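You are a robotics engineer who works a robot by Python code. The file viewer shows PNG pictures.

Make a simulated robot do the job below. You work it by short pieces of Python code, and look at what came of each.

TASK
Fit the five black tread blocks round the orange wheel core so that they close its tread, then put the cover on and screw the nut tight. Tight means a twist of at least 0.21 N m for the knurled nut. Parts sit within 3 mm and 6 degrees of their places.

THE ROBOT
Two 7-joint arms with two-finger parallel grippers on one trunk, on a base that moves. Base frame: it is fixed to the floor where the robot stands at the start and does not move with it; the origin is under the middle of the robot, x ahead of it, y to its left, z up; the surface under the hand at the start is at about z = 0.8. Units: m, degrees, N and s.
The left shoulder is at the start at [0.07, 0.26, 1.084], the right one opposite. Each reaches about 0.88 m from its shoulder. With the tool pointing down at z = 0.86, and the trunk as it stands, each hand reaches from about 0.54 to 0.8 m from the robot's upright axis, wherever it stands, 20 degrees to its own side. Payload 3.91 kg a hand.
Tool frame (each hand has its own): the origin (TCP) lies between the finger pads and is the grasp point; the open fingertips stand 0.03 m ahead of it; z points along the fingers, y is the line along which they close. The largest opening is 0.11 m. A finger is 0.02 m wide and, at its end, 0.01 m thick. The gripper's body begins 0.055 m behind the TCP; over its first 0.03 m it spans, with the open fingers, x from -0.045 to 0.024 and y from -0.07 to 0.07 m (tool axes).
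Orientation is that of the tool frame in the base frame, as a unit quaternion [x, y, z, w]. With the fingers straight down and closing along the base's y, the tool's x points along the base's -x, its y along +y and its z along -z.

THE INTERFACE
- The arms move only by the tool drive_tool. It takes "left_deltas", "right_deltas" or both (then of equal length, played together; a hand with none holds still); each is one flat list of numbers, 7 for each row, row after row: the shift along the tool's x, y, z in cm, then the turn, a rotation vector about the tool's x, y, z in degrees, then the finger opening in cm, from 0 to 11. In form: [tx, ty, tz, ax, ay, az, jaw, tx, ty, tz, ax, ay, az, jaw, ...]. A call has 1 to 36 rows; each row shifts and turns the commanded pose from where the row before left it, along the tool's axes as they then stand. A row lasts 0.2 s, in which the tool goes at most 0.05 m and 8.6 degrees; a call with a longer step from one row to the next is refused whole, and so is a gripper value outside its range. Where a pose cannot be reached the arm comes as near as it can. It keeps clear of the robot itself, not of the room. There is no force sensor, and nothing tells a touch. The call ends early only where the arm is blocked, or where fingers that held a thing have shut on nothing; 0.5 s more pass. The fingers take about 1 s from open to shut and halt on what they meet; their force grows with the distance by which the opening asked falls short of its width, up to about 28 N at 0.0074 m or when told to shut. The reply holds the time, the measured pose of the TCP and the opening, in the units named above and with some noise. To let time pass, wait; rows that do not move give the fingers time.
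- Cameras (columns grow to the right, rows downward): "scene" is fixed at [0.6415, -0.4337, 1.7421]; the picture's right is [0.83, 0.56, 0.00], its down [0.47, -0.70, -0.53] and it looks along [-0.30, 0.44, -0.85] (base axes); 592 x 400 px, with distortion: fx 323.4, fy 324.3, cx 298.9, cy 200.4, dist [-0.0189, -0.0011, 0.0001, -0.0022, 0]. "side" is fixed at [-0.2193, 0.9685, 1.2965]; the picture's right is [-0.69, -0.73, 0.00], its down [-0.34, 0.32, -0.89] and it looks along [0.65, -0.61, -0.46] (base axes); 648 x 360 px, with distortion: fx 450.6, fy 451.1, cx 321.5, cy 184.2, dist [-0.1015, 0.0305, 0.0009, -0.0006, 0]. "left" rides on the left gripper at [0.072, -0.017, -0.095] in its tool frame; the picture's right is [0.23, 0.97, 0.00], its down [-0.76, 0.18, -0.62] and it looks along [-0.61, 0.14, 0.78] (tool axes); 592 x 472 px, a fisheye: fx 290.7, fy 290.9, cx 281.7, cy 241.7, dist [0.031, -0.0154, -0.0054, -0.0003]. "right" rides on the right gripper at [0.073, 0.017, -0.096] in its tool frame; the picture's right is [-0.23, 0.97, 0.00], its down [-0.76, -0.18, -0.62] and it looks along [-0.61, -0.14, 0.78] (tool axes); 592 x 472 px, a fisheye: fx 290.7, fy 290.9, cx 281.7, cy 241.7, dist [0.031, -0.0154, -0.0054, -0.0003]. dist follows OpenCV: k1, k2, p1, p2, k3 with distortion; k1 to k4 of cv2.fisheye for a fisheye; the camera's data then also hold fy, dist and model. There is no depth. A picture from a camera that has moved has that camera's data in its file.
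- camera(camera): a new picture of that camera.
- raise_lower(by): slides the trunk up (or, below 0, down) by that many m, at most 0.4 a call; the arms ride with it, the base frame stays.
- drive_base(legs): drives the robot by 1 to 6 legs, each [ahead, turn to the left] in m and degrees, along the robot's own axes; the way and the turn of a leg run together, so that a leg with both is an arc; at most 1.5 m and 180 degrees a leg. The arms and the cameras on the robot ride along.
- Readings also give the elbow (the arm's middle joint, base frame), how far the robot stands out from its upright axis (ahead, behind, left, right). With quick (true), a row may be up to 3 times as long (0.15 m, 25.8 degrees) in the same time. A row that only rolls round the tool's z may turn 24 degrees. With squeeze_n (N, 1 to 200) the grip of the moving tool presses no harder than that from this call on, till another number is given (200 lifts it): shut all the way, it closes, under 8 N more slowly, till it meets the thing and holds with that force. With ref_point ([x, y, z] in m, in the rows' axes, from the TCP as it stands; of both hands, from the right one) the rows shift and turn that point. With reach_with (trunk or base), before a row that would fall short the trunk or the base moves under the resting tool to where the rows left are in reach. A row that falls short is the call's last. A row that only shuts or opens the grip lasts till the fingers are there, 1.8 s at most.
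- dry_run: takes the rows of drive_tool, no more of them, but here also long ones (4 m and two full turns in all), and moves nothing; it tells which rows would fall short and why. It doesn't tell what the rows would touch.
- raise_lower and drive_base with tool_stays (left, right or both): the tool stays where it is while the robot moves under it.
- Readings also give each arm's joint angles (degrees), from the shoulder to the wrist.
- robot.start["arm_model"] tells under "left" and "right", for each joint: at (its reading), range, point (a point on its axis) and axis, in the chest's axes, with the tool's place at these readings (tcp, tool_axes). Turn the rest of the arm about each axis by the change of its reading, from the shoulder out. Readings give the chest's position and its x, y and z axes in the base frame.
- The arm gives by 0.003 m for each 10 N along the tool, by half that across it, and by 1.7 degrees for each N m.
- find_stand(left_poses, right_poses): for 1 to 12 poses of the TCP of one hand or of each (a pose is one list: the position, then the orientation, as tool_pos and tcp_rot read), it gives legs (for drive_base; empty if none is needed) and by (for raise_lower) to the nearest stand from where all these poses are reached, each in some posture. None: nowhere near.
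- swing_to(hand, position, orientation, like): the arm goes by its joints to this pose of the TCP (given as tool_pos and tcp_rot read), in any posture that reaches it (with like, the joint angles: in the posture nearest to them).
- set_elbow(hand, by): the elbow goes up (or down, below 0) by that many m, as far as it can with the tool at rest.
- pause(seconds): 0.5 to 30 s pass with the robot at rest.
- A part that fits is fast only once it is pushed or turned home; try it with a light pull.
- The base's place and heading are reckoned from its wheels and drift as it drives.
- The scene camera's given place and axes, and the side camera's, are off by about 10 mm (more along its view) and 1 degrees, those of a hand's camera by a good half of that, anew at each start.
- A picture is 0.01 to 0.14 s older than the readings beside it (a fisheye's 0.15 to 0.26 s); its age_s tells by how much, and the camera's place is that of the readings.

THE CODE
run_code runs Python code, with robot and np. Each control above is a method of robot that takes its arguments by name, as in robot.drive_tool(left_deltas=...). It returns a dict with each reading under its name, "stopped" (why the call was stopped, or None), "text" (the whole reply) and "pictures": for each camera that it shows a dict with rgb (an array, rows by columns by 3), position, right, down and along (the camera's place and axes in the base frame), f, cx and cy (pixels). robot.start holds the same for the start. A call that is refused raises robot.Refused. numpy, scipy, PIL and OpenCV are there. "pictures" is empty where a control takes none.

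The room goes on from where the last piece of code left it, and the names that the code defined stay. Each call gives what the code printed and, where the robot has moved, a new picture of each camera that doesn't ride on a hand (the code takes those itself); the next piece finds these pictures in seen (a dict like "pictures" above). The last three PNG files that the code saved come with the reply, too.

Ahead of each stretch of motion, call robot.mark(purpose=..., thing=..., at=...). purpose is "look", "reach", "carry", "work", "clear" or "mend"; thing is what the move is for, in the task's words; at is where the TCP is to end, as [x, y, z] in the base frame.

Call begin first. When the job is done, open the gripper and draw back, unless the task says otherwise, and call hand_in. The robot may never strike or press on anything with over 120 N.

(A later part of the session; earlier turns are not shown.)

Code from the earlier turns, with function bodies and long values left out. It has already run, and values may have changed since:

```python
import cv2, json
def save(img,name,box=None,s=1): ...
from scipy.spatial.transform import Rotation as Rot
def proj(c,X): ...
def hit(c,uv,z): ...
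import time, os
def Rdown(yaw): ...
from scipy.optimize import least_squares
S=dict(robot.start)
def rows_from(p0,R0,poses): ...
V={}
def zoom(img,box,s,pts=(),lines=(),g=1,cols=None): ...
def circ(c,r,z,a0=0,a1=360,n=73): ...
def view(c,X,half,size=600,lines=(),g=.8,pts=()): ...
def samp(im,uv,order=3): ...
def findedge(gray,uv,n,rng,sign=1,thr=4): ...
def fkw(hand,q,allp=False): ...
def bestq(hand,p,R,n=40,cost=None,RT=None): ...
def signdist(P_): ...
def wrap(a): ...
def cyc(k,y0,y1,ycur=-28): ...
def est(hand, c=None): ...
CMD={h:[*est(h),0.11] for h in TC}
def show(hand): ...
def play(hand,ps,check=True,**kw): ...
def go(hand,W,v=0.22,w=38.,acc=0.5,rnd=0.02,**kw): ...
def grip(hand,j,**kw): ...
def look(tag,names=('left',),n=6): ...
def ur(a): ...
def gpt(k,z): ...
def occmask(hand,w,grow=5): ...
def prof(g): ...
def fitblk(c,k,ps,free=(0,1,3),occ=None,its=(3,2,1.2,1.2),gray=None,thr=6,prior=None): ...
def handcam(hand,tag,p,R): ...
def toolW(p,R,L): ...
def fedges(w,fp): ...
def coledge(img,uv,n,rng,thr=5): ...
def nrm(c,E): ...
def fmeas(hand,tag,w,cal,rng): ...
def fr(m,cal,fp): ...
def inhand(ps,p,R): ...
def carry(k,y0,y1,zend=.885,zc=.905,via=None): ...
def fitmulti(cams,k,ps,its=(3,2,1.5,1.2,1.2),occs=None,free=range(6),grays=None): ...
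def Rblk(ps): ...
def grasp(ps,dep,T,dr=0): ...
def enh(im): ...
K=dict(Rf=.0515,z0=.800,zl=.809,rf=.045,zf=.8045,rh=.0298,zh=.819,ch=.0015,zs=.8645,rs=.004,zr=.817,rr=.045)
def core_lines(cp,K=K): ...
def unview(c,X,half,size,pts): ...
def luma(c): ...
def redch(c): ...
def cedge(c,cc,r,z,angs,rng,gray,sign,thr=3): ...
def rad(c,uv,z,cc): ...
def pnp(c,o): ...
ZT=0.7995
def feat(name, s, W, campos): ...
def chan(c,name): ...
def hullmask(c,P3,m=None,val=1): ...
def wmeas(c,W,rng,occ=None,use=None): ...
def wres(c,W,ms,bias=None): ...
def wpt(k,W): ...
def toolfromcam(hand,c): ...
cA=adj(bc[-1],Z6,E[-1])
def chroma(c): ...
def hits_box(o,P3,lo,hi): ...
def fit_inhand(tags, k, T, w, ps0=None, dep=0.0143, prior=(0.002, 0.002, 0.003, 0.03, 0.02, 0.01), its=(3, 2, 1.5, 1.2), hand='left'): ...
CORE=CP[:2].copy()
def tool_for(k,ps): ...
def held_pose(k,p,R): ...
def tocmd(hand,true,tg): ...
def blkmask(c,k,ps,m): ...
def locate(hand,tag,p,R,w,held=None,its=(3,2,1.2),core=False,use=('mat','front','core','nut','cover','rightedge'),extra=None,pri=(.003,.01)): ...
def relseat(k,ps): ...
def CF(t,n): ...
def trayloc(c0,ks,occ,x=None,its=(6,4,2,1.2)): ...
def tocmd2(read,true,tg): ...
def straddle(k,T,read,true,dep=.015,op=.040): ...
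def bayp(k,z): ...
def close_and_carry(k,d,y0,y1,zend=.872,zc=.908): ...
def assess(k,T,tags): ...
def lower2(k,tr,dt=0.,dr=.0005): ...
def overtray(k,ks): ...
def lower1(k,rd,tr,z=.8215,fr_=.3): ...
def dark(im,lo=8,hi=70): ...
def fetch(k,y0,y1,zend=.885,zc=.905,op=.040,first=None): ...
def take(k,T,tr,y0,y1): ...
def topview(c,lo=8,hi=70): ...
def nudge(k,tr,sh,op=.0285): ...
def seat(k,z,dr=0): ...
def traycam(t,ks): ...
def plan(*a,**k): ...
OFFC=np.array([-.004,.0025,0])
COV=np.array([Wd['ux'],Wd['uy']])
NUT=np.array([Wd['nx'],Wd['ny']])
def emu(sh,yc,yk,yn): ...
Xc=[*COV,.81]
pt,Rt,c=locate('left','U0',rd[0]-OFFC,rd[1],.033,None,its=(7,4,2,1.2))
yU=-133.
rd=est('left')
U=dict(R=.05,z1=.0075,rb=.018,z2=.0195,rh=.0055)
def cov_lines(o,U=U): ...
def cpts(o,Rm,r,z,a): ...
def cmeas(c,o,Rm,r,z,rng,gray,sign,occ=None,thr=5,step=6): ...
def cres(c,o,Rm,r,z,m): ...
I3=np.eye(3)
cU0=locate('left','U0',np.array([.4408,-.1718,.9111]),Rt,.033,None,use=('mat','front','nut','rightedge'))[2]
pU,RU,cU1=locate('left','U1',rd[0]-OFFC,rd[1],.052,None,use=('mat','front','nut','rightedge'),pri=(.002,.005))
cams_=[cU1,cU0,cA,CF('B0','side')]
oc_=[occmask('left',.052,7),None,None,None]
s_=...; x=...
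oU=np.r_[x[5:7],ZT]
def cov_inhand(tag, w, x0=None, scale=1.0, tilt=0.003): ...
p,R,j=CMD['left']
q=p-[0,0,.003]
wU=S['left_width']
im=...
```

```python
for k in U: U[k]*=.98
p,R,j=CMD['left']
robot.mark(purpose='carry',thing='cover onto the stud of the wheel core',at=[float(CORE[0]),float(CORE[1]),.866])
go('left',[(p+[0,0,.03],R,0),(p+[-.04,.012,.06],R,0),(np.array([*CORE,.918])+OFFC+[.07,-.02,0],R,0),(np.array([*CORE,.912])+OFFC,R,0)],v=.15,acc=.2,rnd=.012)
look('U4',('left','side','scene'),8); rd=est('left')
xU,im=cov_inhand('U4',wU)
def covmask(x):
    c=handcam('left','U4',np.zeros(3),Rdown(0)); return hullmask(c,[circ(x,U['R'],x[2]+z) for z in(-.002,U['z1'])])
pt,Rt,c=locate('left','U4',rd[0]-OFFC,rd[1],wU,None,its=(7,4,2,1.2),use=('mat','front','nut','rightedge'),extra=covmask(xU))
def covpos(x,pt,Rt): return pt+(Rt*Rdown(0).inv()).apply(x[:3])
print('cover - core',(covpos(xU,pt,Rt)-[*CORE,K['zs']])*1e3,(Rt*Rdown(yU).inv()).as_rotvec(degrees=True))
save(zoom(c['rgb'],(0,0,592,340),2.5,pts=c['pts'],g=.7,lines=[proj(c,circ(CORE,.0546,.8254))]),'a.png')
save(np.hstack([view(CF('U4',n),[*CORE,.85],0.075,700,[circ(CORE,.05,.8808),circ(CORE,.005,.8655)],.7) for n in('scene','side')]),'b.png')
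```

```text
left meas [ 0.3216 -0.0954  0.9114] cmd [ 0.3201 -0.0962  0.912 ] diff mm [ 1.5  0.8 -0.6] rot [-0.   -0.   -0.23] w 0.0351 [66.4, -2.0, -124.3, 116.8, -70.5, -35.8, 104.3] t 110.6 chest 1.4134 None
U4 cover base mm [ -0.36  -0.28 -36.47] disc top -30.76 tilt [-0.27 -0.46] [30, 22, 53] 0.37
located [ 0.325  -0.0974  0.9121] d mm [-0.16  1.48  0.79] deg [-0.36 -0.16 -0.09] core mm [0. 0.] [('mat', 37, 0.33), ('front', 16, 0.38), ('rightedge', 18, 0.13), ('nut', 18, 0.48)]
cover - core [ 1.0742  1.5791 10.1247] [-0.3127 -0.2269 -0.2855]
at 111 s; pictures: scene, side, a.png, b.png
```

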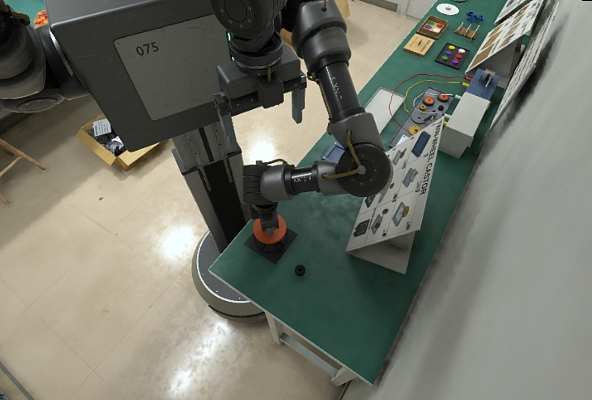

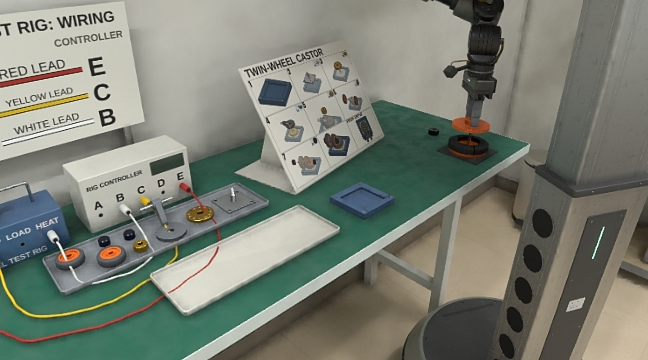

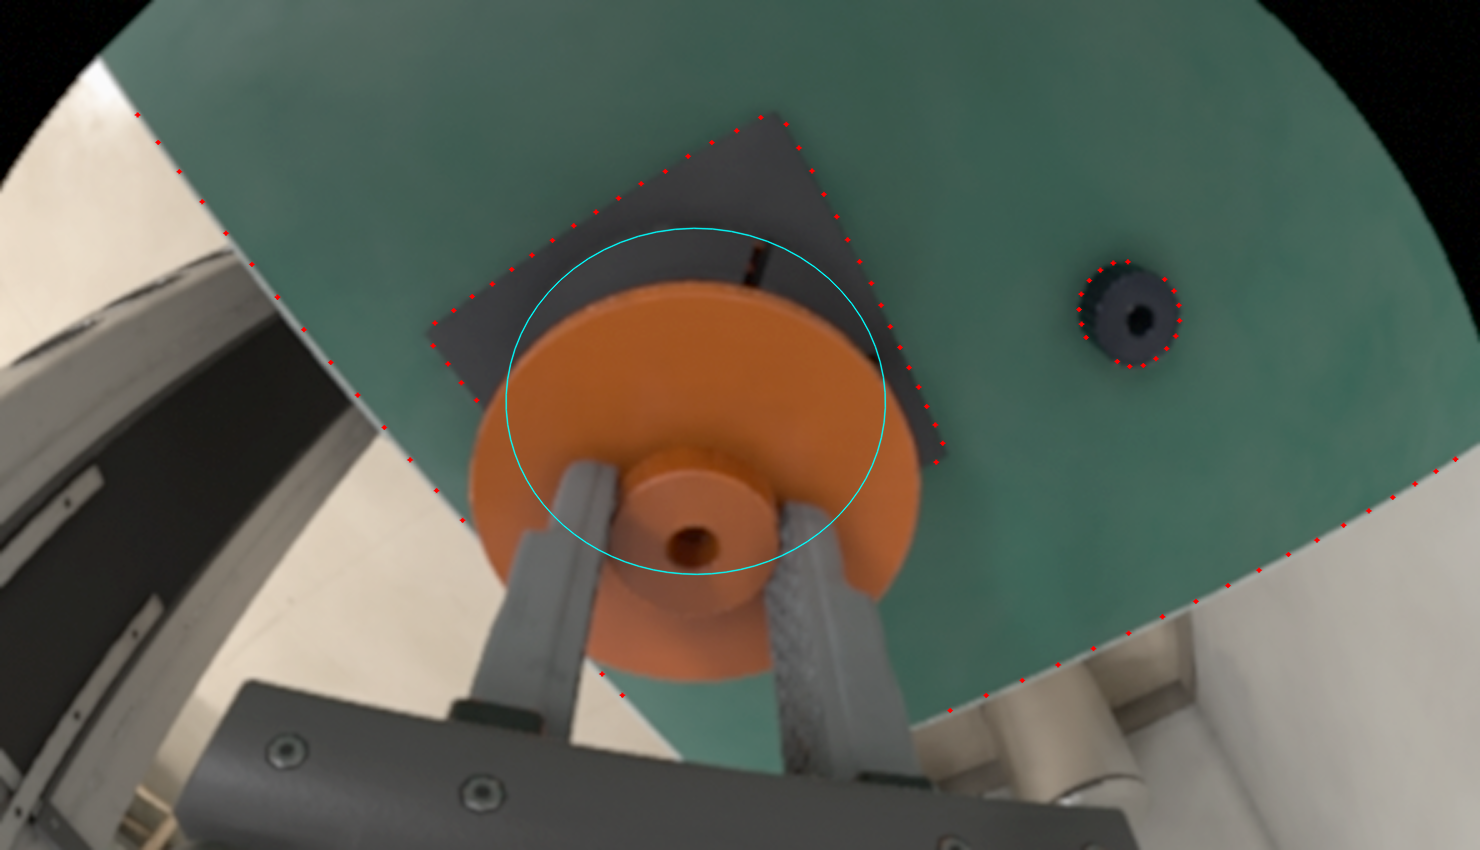

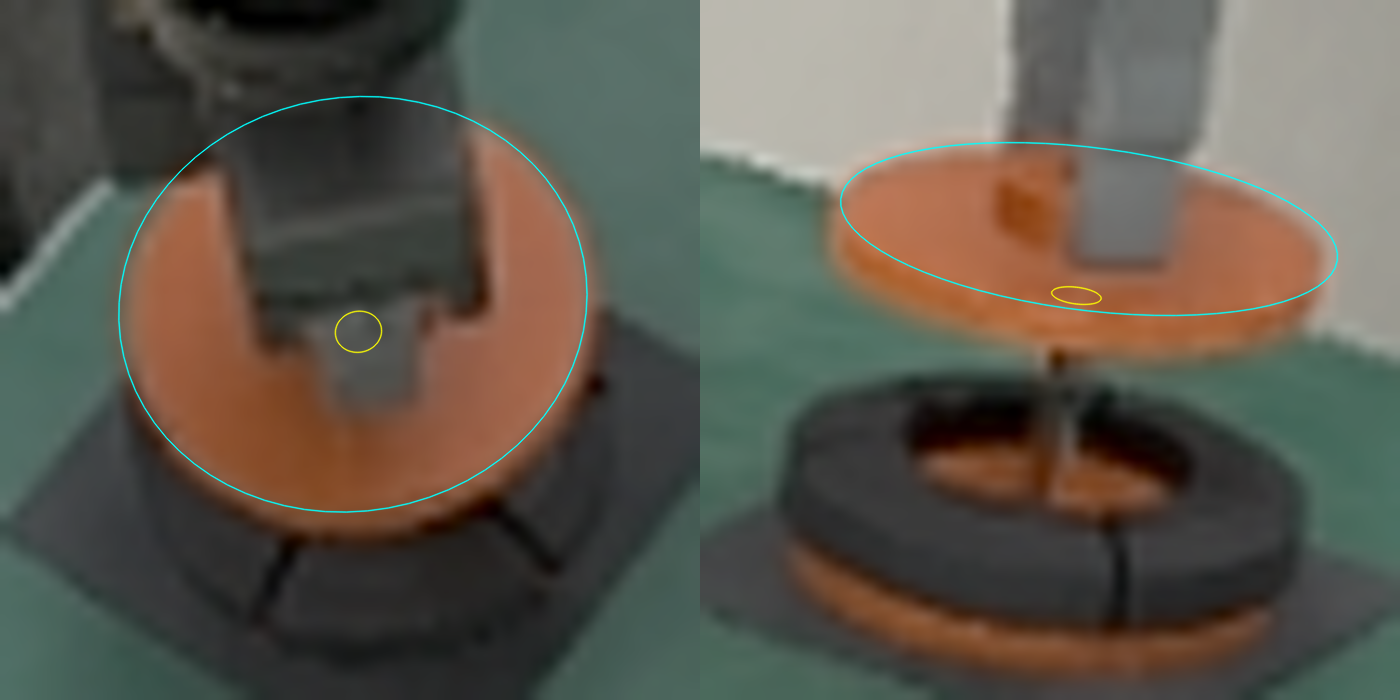

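```python
def fitcircle(c,o,r,z,gray,sign,occ=None,its=(2.5,1.5,1.2),thr=5,step=12):
    x=np.r_[o[:2],r]
    for rng in its:
        m=cmeas(c,np.r_[x[:2],0],I3,x[2],z,rng,gray,sign,occ,thr,step)
        s=least_squares(lambda x:cres(c,np.r_[x[:2],0],I3,x[2],z,m)/.3,x,loss='soft_l1',x_scale='jac'); x=s.x
    return x,len(m[0]),round(np.sqrt(np.mean(s.fun**2))*.3,2)
ims=[]
for t,w_,h in[('B3',.0242,'B'),('B4',.0242,'B'),('B6',.033,None),('E3',.0242,'E'),('E6',.033,None),('C6',.033,None)]:
    s=V[t]['S']; cc=locate('left',t,np.array(s['left_tool_pos'])-OFFC,Rot.from_quat(s['left_tcp_rot']),w_,h,its=(7,4,2,1.2),use=('mat','front','nut','rightedge'))[2]
    x,n,e=fitcircle(cc,CORE,.004,K['zs'],luma(cc),-1); print('   ',t,(x[:2]-CORE)*1e3,x[2],n,e)
    ims.append(view(cc,[*CORE,.855],.012,300,[circ(x,x[2],K['zs']),circ(x,.0048,.8635),circ(x,.0048,.846)],1))
for t in('U3','U4'):
    cc=handcam('left',t,np.zeros(3),Rdown(0)); print(t,fitcircle(cc,[0,0],.005,-.0312+.0119,redch(cc),1),fitcircle(cc,[0,0],.0178,-.0312+.0119,redch(cc),-1,occmask('left',wU,7)))
save(np.hstack(ims),'a.png')
```

```text
located [ 0.3546 -0.1267  0.8749] d mm [-1.28  1.81  1.19] deg [-0.61  0.13 -0.03] core mm [0. 0.] [('mat', 37, 0.28), ('front', 15, 0.52), ('rightedge', 16, 0.16), ('nut', 17, 0.6)]
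    B3 [-0.497  0.204] 0.004324039308424882 30 0.11
located [ 0.3548 -0.1281  0.8589] d mm [0.1  0.84 0.02] deg [-0.44 -0.15  0.02] core mm [0. 0.] [('mat', 37, 0.41), ('front', 12, 0.56), ('rightedge', 14, 0.15), ('nut', 15, 0.51)]
    B4 [-0.5109  0.1399] 0.0042432249942993576 30 0.09
located [ 0.3543 -0.1269  0.8511] d mm [-0.45  1.13  0.11] deg [-0.26 -0.01  0.01] core mm [0. 0.] [('mat', 36, 0.35), ('front', 12, 0.67), ('rightedge', 12, 0.15), ('nut', 16, 0.54)]
    B6 [-0.5073  0.2067] 0.004212098507246428 30 0.11
located [ 0.3284 -0.0582  0.8728] d mm [-0.76  1.72  1.97] deg [-0.27 -0.06  0.1 ] core mm [0. 0.] [('mat', 32, 0.33), ('front', 27, 0.27), ('rightedge', 12, 0.14), ('nut', 12, 0.33)]
    E3 [-0.6099 -0.1645] 0.004286723492594917 30 0.12
located [ 0.3249 -0.0563  0.8512] d mm [-0.33  1.19 -0.9 ] deg [-0.4   0.19 -0.  ] core mm [0. 0.] [('mat', 29, 0.38), ('front', 8, 0.14), ('rightedge', 11, 0.23), ('nut', 9, 0.28)]
    E6 [-0.5015 -0.3883] 0.0042056042113891015 30 0.12
located [ 0.3018 -0.1354  0.8511] d mm [-0.7  -0.33  1.24] deg [-0.27 -0.01 -0.02] core mm [0. 0.] [('mat', 34, 0.3), ('front', 10, 0.37), ('rightedge', 8, 0.16)]
    C6 [-0.0678  0.351 ] 0.004153413619995533 30 0.11
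U3 (array([ 0.0004, -0.0004,  0.0054]), 30, np.float64(0.29)) (array([-0.0001, -0.0003,  0.018 ]), 8, np.float64(0.13))
U4 (array([-0.    , -0.0002,  0.0053]), 29, np.float64(0.38)) (array([-0.0002, -0.0002,  0.0181]), 10, np.float64(0.17))
at 111 s; pictures: a.png
```

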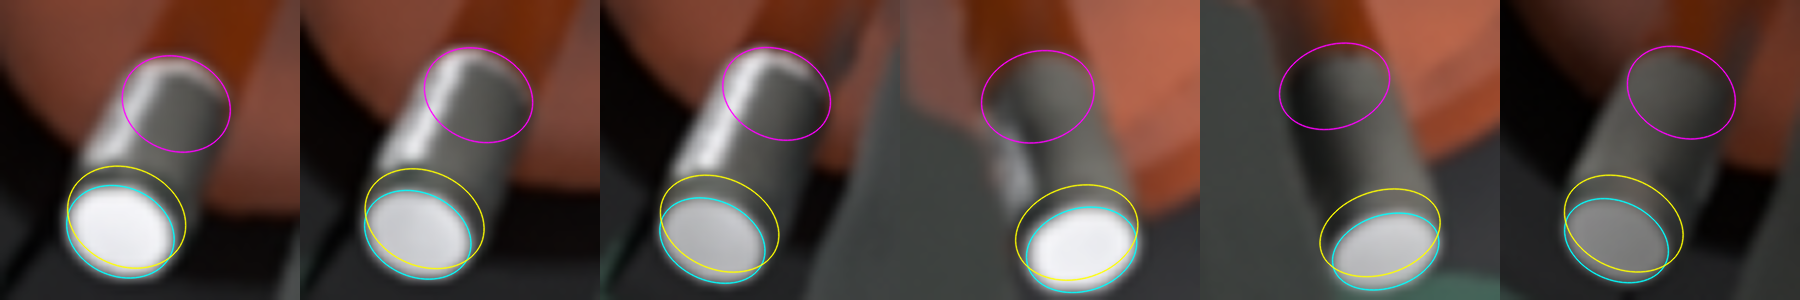

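```python
STUD=CORE+[-.0004,.0001]
RUt=Rot.from_rotvec([.0,.1,0],degrees=True)*Rdown(yU-.3)
tg=(np.array([*(STUD-[-.0001,.0002]),.9042]),RUt); q=tocmd('left',(pt,Rt),tg)
go('left',[(np.array([*q[0][:2],CMD['left'][0][2]-.003]),q[1],0),(*q,0)],v=.03,acc=.08,rnd=.001)
cmk=covmask(xU)
def chkU(tag,tg):
    look(tag,('left','side','scene'),8)
    pt,Rt,c=locate('left',tag,*tg,wU,None,its=(4,2,1.2),use=('mat','front','nut','rightedge'),extra=cmk)
    cc=handcam('left',tag,np.zeros(3),Rdown(0)); print('hole',fitcircle(cc,[0,0],.005,-.0312+.0119,redch(cc),1),'tcp-stud',(pt[:2]-STUD)*1e3)
    save(np.hstack([view(c,[*CORE,pt[2]-.035],.07,700,[],.7),view(CF(tag,'side'),[*CORE,.84],0.075,700,[],.7)]),'a.png')
    return pt,Rt
pt,Rt=chkU('U5',tg)
```

```text
left meas [ 0.3198 -0.0981  0.9043] cmd [ 0.3189 -0.0976  0.9041] diff mm [ 0.9 -0.5  0.2] rot [ 0.11 -0.14 -0.21] w 0.0351 [65.5, -1.8, -124.5, 115.0, -69.7, -35.6, 102.3] t 112.2 chest 1.4134 None
located [ 0.324  -0.0979  0.904 ] d mm [ 0.19  0.89 -0.24] deg [ 0.08 -0.03  0.02] core mm [0. 0.] [('mat', 37, 0.27), ('front', 16, 0.36), ('rightedge', 17, 0.12), ('nut', 17, 0.42)]
hole (array([ 0.0001, -0.0002,  0.0054]), 30, np.float64(0.38)) tcp-stud [0.2944 0.692 ]
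at 112 s; pictures: scene, side, a.png
```

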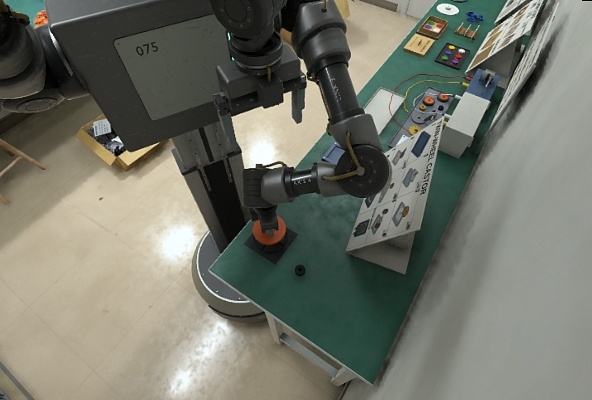

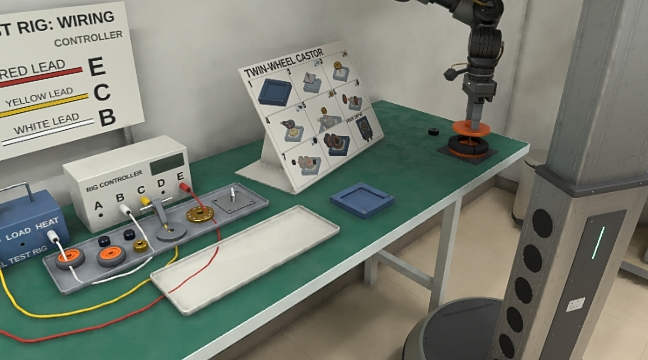

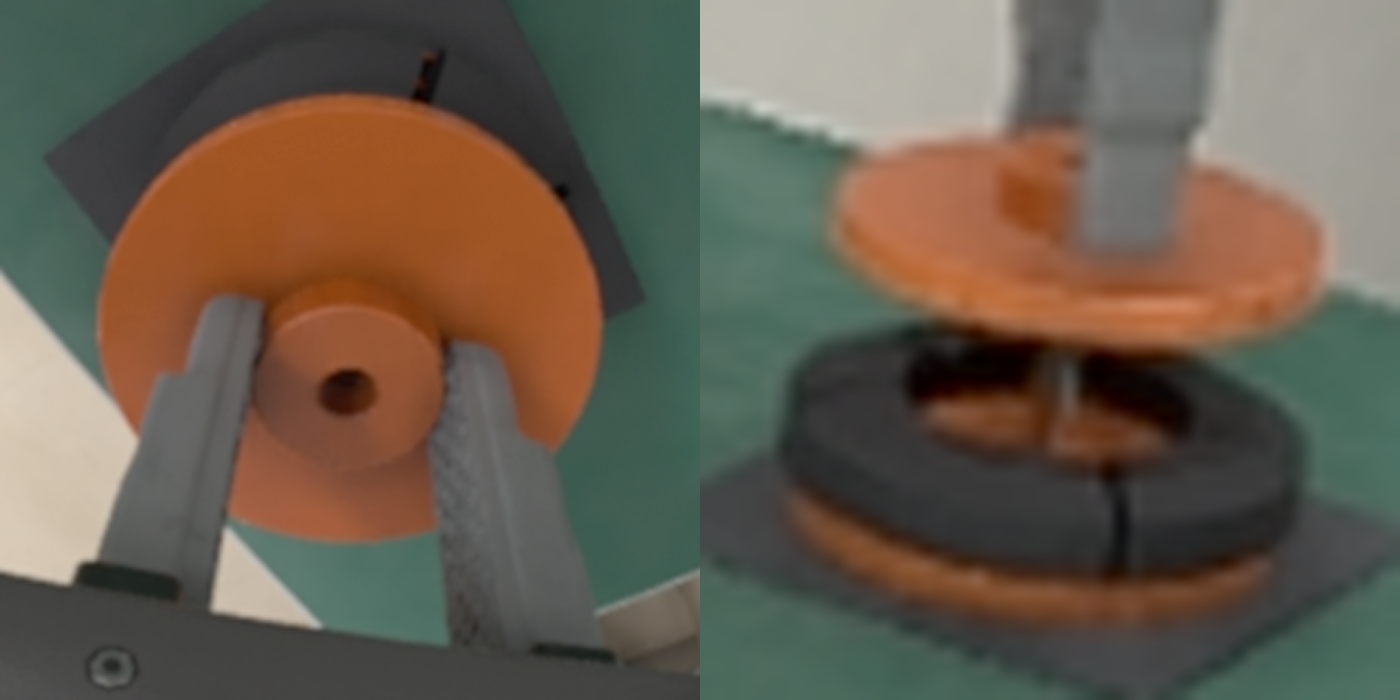

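```python
p,R,j=CMD['left']; d=np.array([-.0003,-.0007,0])
go('left',[(p+d-[0,0,.001],R,0),(p+d-[0,0,.009],R,0)],v=.02,acc=.06,rnd=.0005)
pt,Rt=chkU('U6',(pt+d-[0,0,.009],Rt))
```

```text
left meas [ 0.3215 -0.0975  0.8939] cmd [ 0.3186 -0.0983  0.8951] diff mm [ 2.9  0.8 -1.2] rot [ 0.21 -0.1  -0.32] w 0.0351 [64.4, -1.4, -124.9, 113.4, -68.6, -36.3, 100.4] t 113.5 chest 1.4134 None
located [ 0.324  -0.0977  0.895 ] d mm [0.35 0.93 0.01] deg [-0.05 -0.01 -0.03] core mm [0. 0.] [('mat', 38, 0.28), ('front', 16, 0.42), ('rightedge', 17, 0.12), ('nut', 18, 0.46)]
hole (array([-0.    , -0.0002,  0.0053]), 30, np.float64(0.39)) tcp-stud [0.3484 0.9208]
at 114 s; pictures: scene, side, a.png
```

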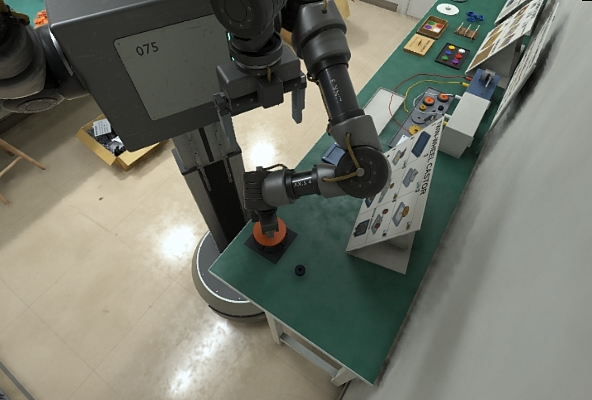

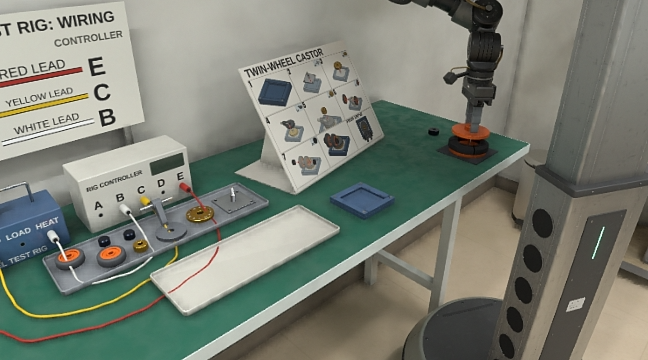

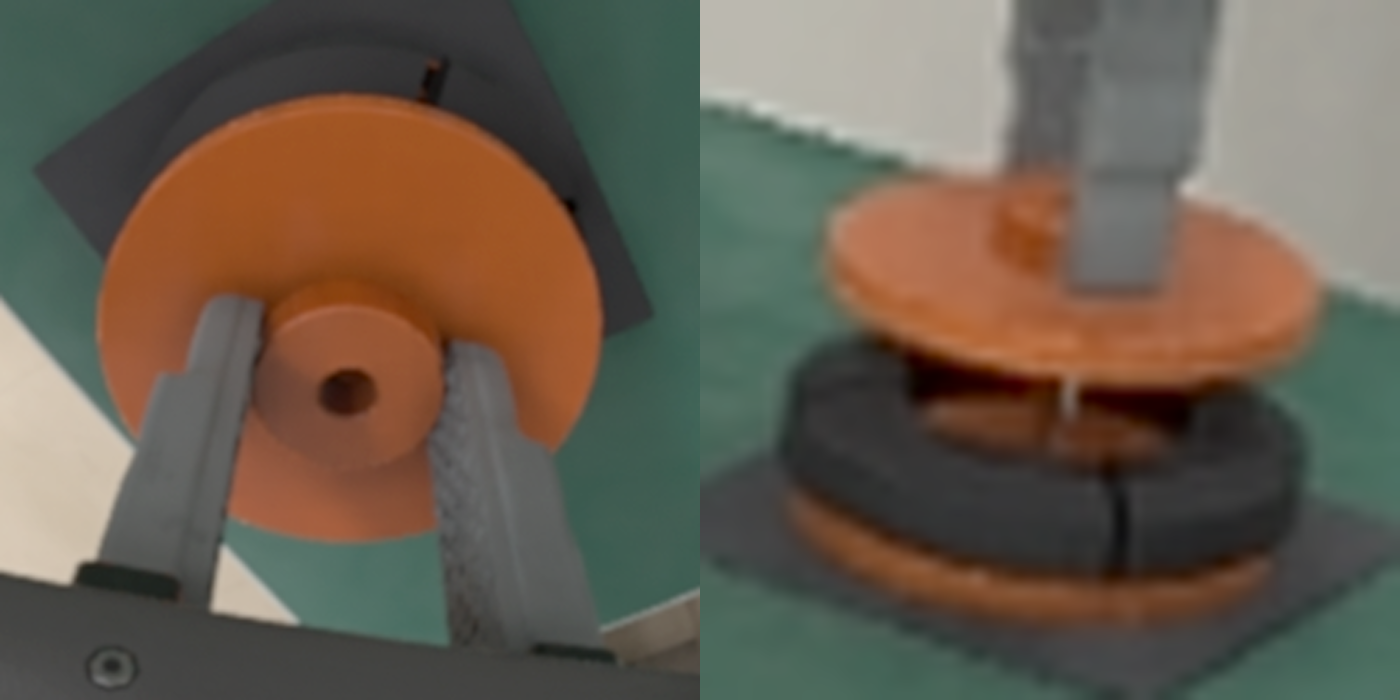

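```python
p,R,j=CMD['left']
go('left',[(p-[0,0,.013],R,0)],v=.03,acc=.08); z0=pt[2]
pt,Rt=chkU('U7',(pt-[0,0,.013],Rt)); os.replace('a.png','b.png')
if pt[2]<z0-.0115:
    p,R,j=CMD['left']; dz=pt[2]-.8655
    go('left',[(p-[0,0,dz],R,0)],v=.03,acc=.06)
    pt,Rt=chkU('U8',(pt-[0,0,dz],Rt))
```

```text
left meas [ 0.3202 -0.0982  0.8821] cmd [ 0.3186 -0.0983  0.8821] diff mm [ 1.6  0.1 -0. ] rot [ 0.21 -0.1  -0.21] w 0.0351 [62.9, -1.2, -125.4, 110.7, -67.2, -36.8, 97.5] t 115.0 chest 1.4134 None
located [ 0.3243 -0.0983  0.8818] d mm [ 0.26 -0.64 -0.13] deg [0.18 0.02 0.03] core mm [0. 0.] [('mat', 38, 0.36), ('front', 14, 0.39), ('rightedge', 15, 0.14), ('nut', 17, 0.51)]
hole (array([0.0018, 0.0003, 0.0059]), 17, np.float64(0.38)) tcp-stud [0.6085 0.2832]
left meas [ 0.3195 -0.0963  0.8694] cmd [ 0.3186 -0.0983  0.8658] diff mm [0.9 2.  3.6] rot [-0.21 -0.28 -0.11] w 0.0351 [61.5, -0.4, -125.9, 108.6, -65.1, -37.8, 94.3] t 116.7 chest 1.4129 None
located [ 0.3243 -0.0989  0.869 ] d mm [ 0.04 -0.56  3.52] deg [-0.03 -0.16 -0.08] core mm [0. 0.] [('mat', 39, 0.31), ('front', 14, 0.4), ('nut', 18, 0.42)]
hole (array([-0.0006,  0.0013,  0.0047]), 13, np.float64(0.37)) tcp-stud [ 0.6435 -0.274 ]
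at 117 s; pictures: scene, side, b.png, a.png
```

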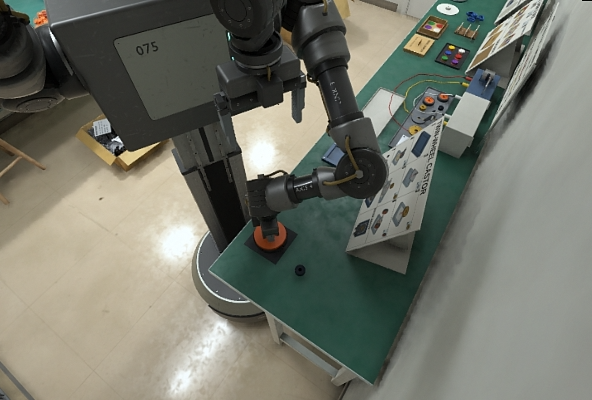

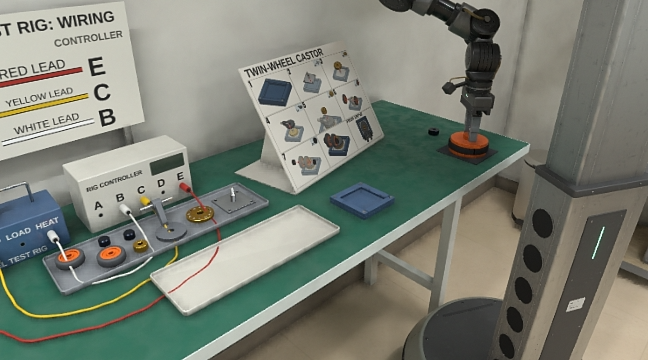

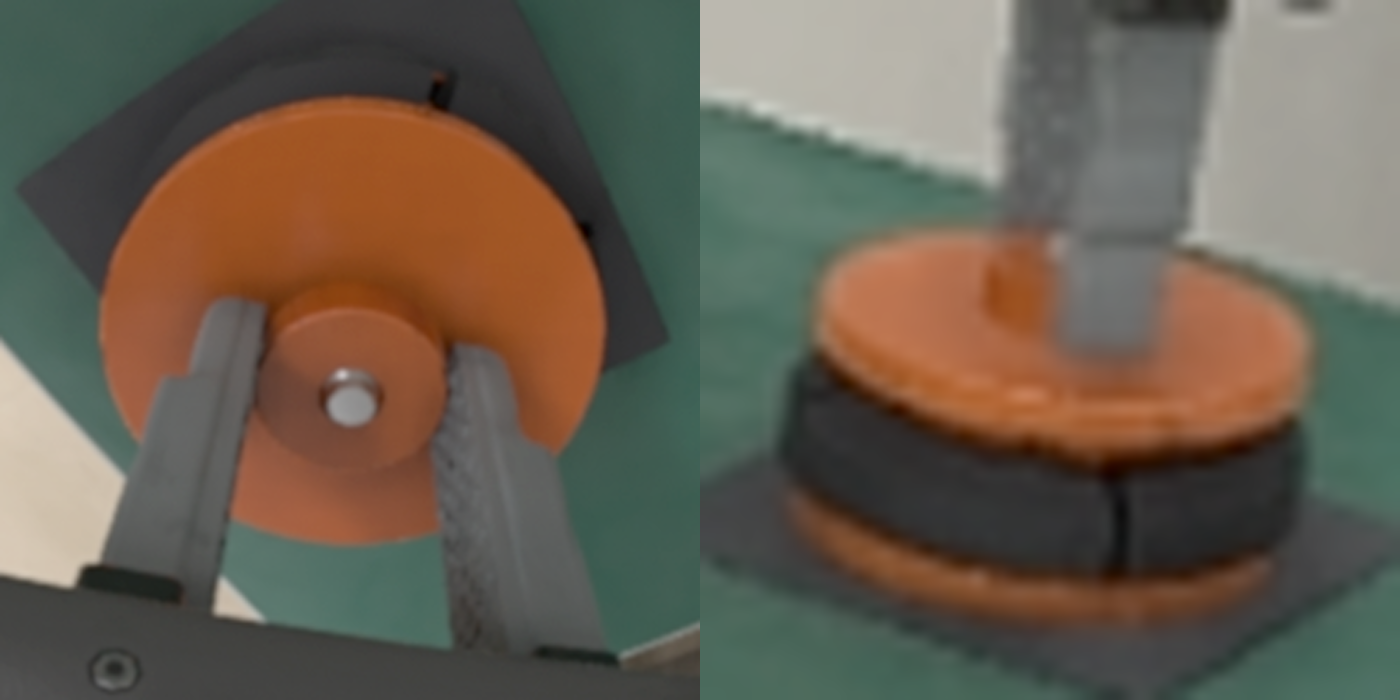

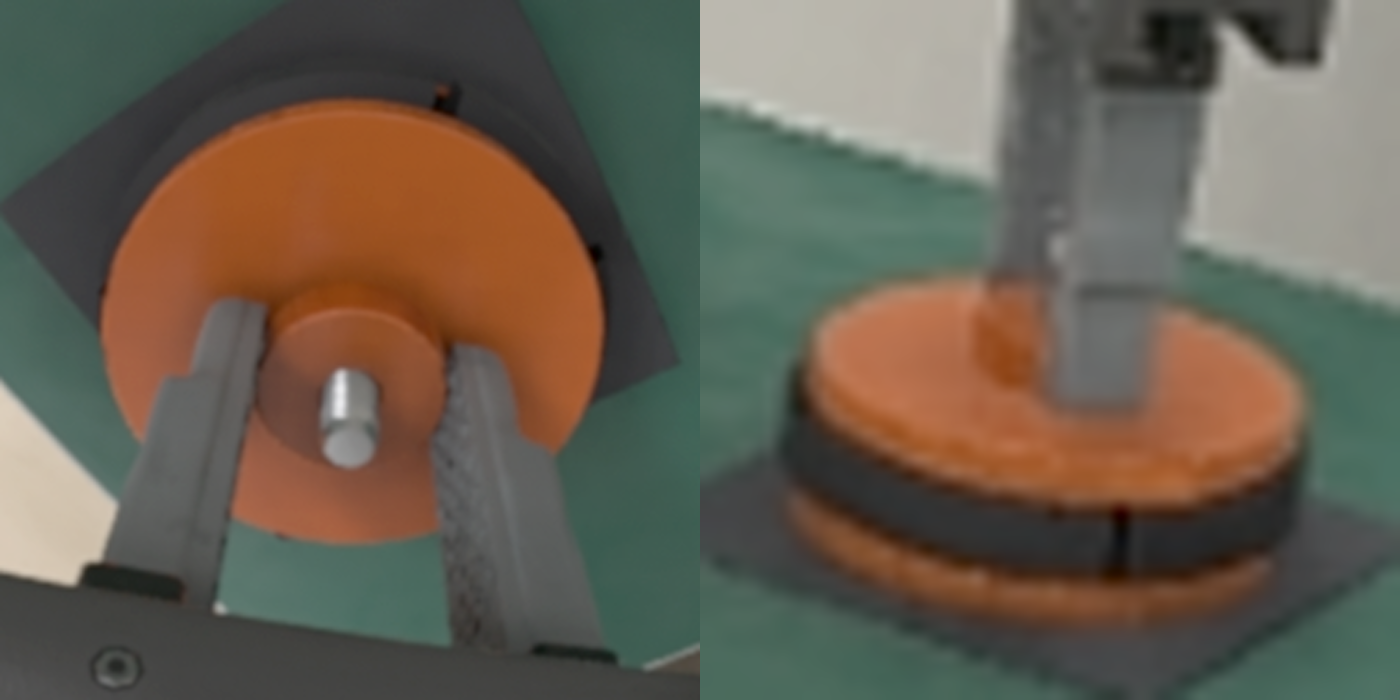

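```python
p,R,j=CMD['left']
robot.mark(purpose='clear',thing='cover, seated',at=[float(CORE[0]),float(CORE[1]),.905])
play('left',[(p+[0,0,.002],R,0),(p+[0,0,.002],R,.046)],False)
look('U9',('left','side','scene'),8)
x9,im=cov_inhand('U9',.046)
pt,Rt,c=locate('left','U9',pt,Rt,.046,None,its=(4,2,1.2),use=('mat','front','nut','rightedge'),extra=cmk)
print('cover',covpos(x9,pt,Rt)+[0,0,U['z1']]); cov_inhand('U8',wU)
L=[circ(CORE,.05,.8378),circ(CORE,.05,.830),circ(CORE,.0546,.8254),circ(CORE,.0546,.8117),circ(CORE,.05,.800)]
save(np.hstack([view(CF('U9','side'),[*CORE,.825],0.06,900,l,.7) for l in([],L)]),'a.png')
print(S["left joints allow a turn about the tool's z of"])
for yn in(-60,-70,-80,-90):
    W=[(p+[0,0,.04],R,.046)]+[(np.array(q)+OFFC,Rdown(y),.046) for q,y in[([*NUT,.88],yn),([*NUT,.83],yn),([*NUT,.89],yn),([*CORE,.905],yn),([*CORE,.89],yn),([*CORE,.885],yn-150),([*CORE,.88],yn-300)]]
    print(yn,robot.dry_run(left_deltas=rows_from(*CMD['left'][:2],W))['text'][:200])
```

```text
left meas [ 0.3193 -0.0963  0.8693] cmd [ 0.3186 -0.0983  0.8678] diff mm [0.7 2.  1.5] rot [ 0.06 -0.04 -0.21] w 0.0459 [61.5, -0.5, -125.8, 108.6, -65.2, -37.6, 94.4] t 117.7 chest 1.4128 None
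U9 cover base mm [ -0.48   1.08 -37.39] disc top -31.68 tilt [ 0.91 -1.1 ] [35, 21, 18] 0.63
located [ 0.3235 -0.0978  0.8693] d mm [-0.84  1.05  0.32] deg [-0.17  0.23  0.05] core mm [0. 0.] [('mat', 40, 0.35), ('front', 13, 0.42), ('rightedge', 14, 0.15), ('nut', 17, 0.46)]
cover [ 0.3245 -0.0982  0.8377]
U8 cover base mm [ -0.3   -0.16 -37.03] disc top -31.32 tilt [-0.6  -0.86] [34, 19, 17] 0.65
[270.0, -80.0]
-60 every row is in reach
-70 every row is in reach
-80 every row is in reach
-90 every row is in reach
at 118 s; pictures: scene, side, a.png
```

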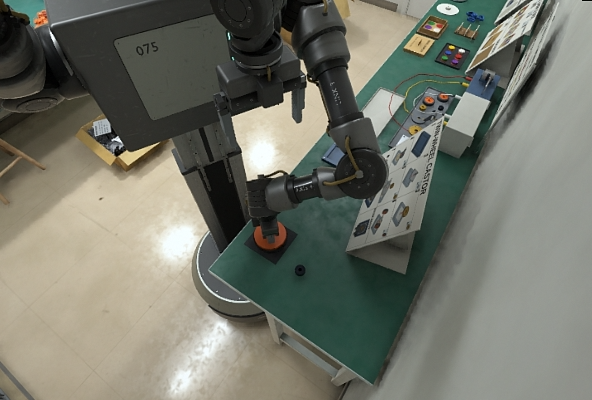

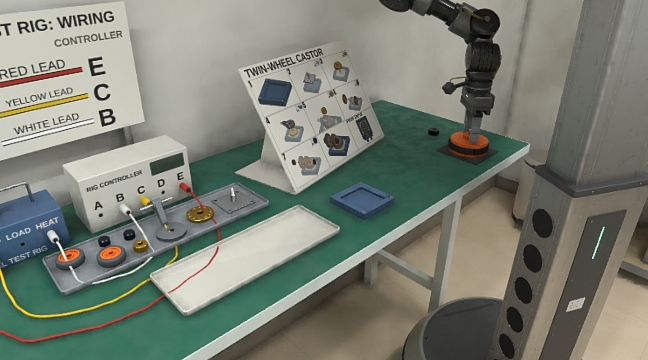

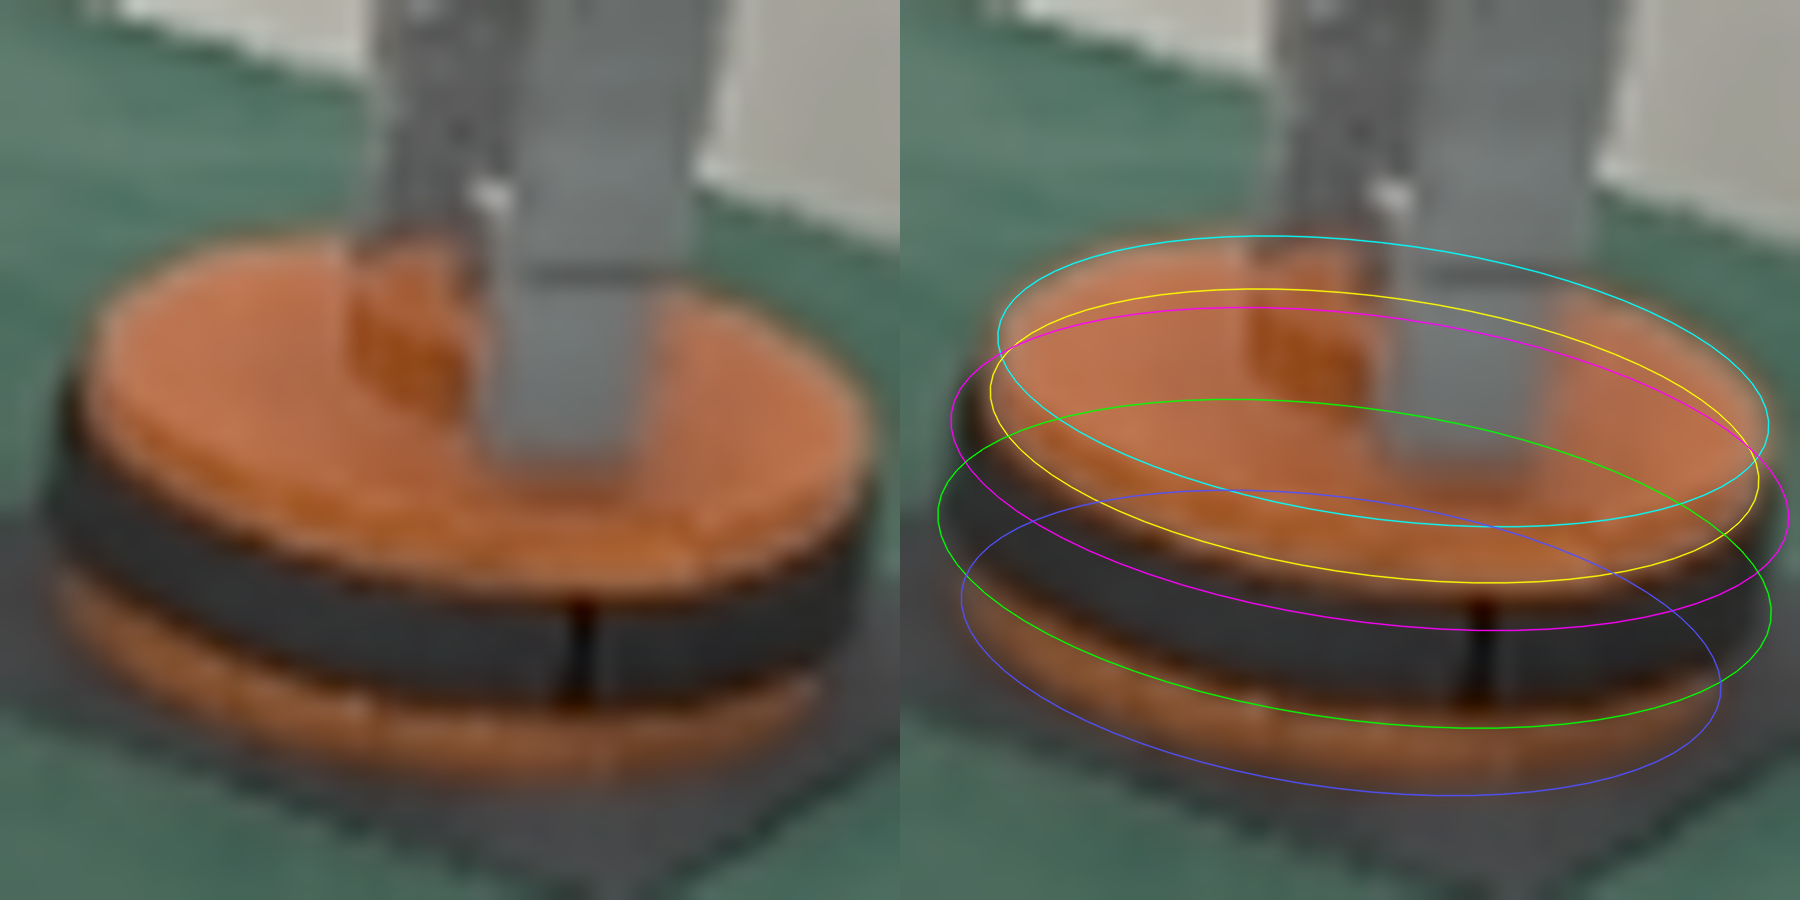

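```python
p,R,j=CMD['left']; yN=-72.; OFFC=np.array([-.005,.001,0])
NUT=hit(cU0,[[(699+.5)/2.5-.5,(266+.5)/2.5-.5]],.8135)[0,:2]; print(NUT)
robot.mark(purpose='reach',thing='knurled nut',at=[float(NUT[0]),float(NUT[1]),.833])
go('left',[(np.array([p[0],p[1],.907]),R,.046),(np.array([*(CORE*.75+NUT*.25),.908])+OFFC,Rdown(-120),.046),(np.array([*NUT,.885])+OFFC,Rdown(yN),.046),(np.array([*NUT,.862])+OFFC,Rdown(yN),.046)],v=.15,w=40,acc=.25,rnd=.008)
look('N0',('left','side','scene'),8); rd=est('left')
def wheelmask(c,ztop=.838): return hullmask(c,[circ(CORE,.055,z) for z in(.8,ztop)]+[circ(CORE,.018,.866)])
c=handcam('left','N0',rd[0]-OFFC,rd[1])
pt,Rt,c=locate('left','N0',rd[0]-OFFC,rd[1],.046,None,its=(7,4,2,1.2),use=('mat','front','rightedge'),extra=wheelmask(c),pri=(.002,.005))
NT=dict(R=.0151,H=.014,rh=.0052)
def nut_lines(o): return [circ(o,NT['R'],o[2]),circ(o,NT['R'],o[2]+NT['H']),circ(o,NT['rh'],o[2]+NT['H'])]
save(zoom(c['rgb'],(0,0,592,340),2.5,pts=c['pts'],g=.7),'a.png')
save(np.hstack([view(c,[*NUT,.807],.025,700,l,.5) for l in([],nut_lines([*NUT,ZT]))]),'b.png')
save(np.hstack([view(CF('N0',n),[*CORE,.83],0.07,600,[],.7) for n in('scene','side')]+[view(c,[*CORE,.83],0.07,600,[],.7)]),'c.png')
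```

```text
[ 0.4619 -0.1362]
left meas [ 0.4571 -0.1351  0.863 ] cmd [ 0.4569 -0.1352  0.862 ] diff mm [0.2 0.1 1. ] rot [ 0.09 -0.07 -0.43] w 0.0459 [63.8, 10.8, -114.4, 91.9, -61.3, -26.5, 125.2] t 120.8 chest 1.4129 None
located [ 0.4607 -0.1351  0.863 ] d mm [-1.17  0.81  0.74] deg [-0.04  0.02  0.04] core mm [0. 0.] [('mat', 19, 0.12), ('rightedge', 6, 0.11)]
at 121 s; pictures: scene, side, a.png, b.png, c.png
```

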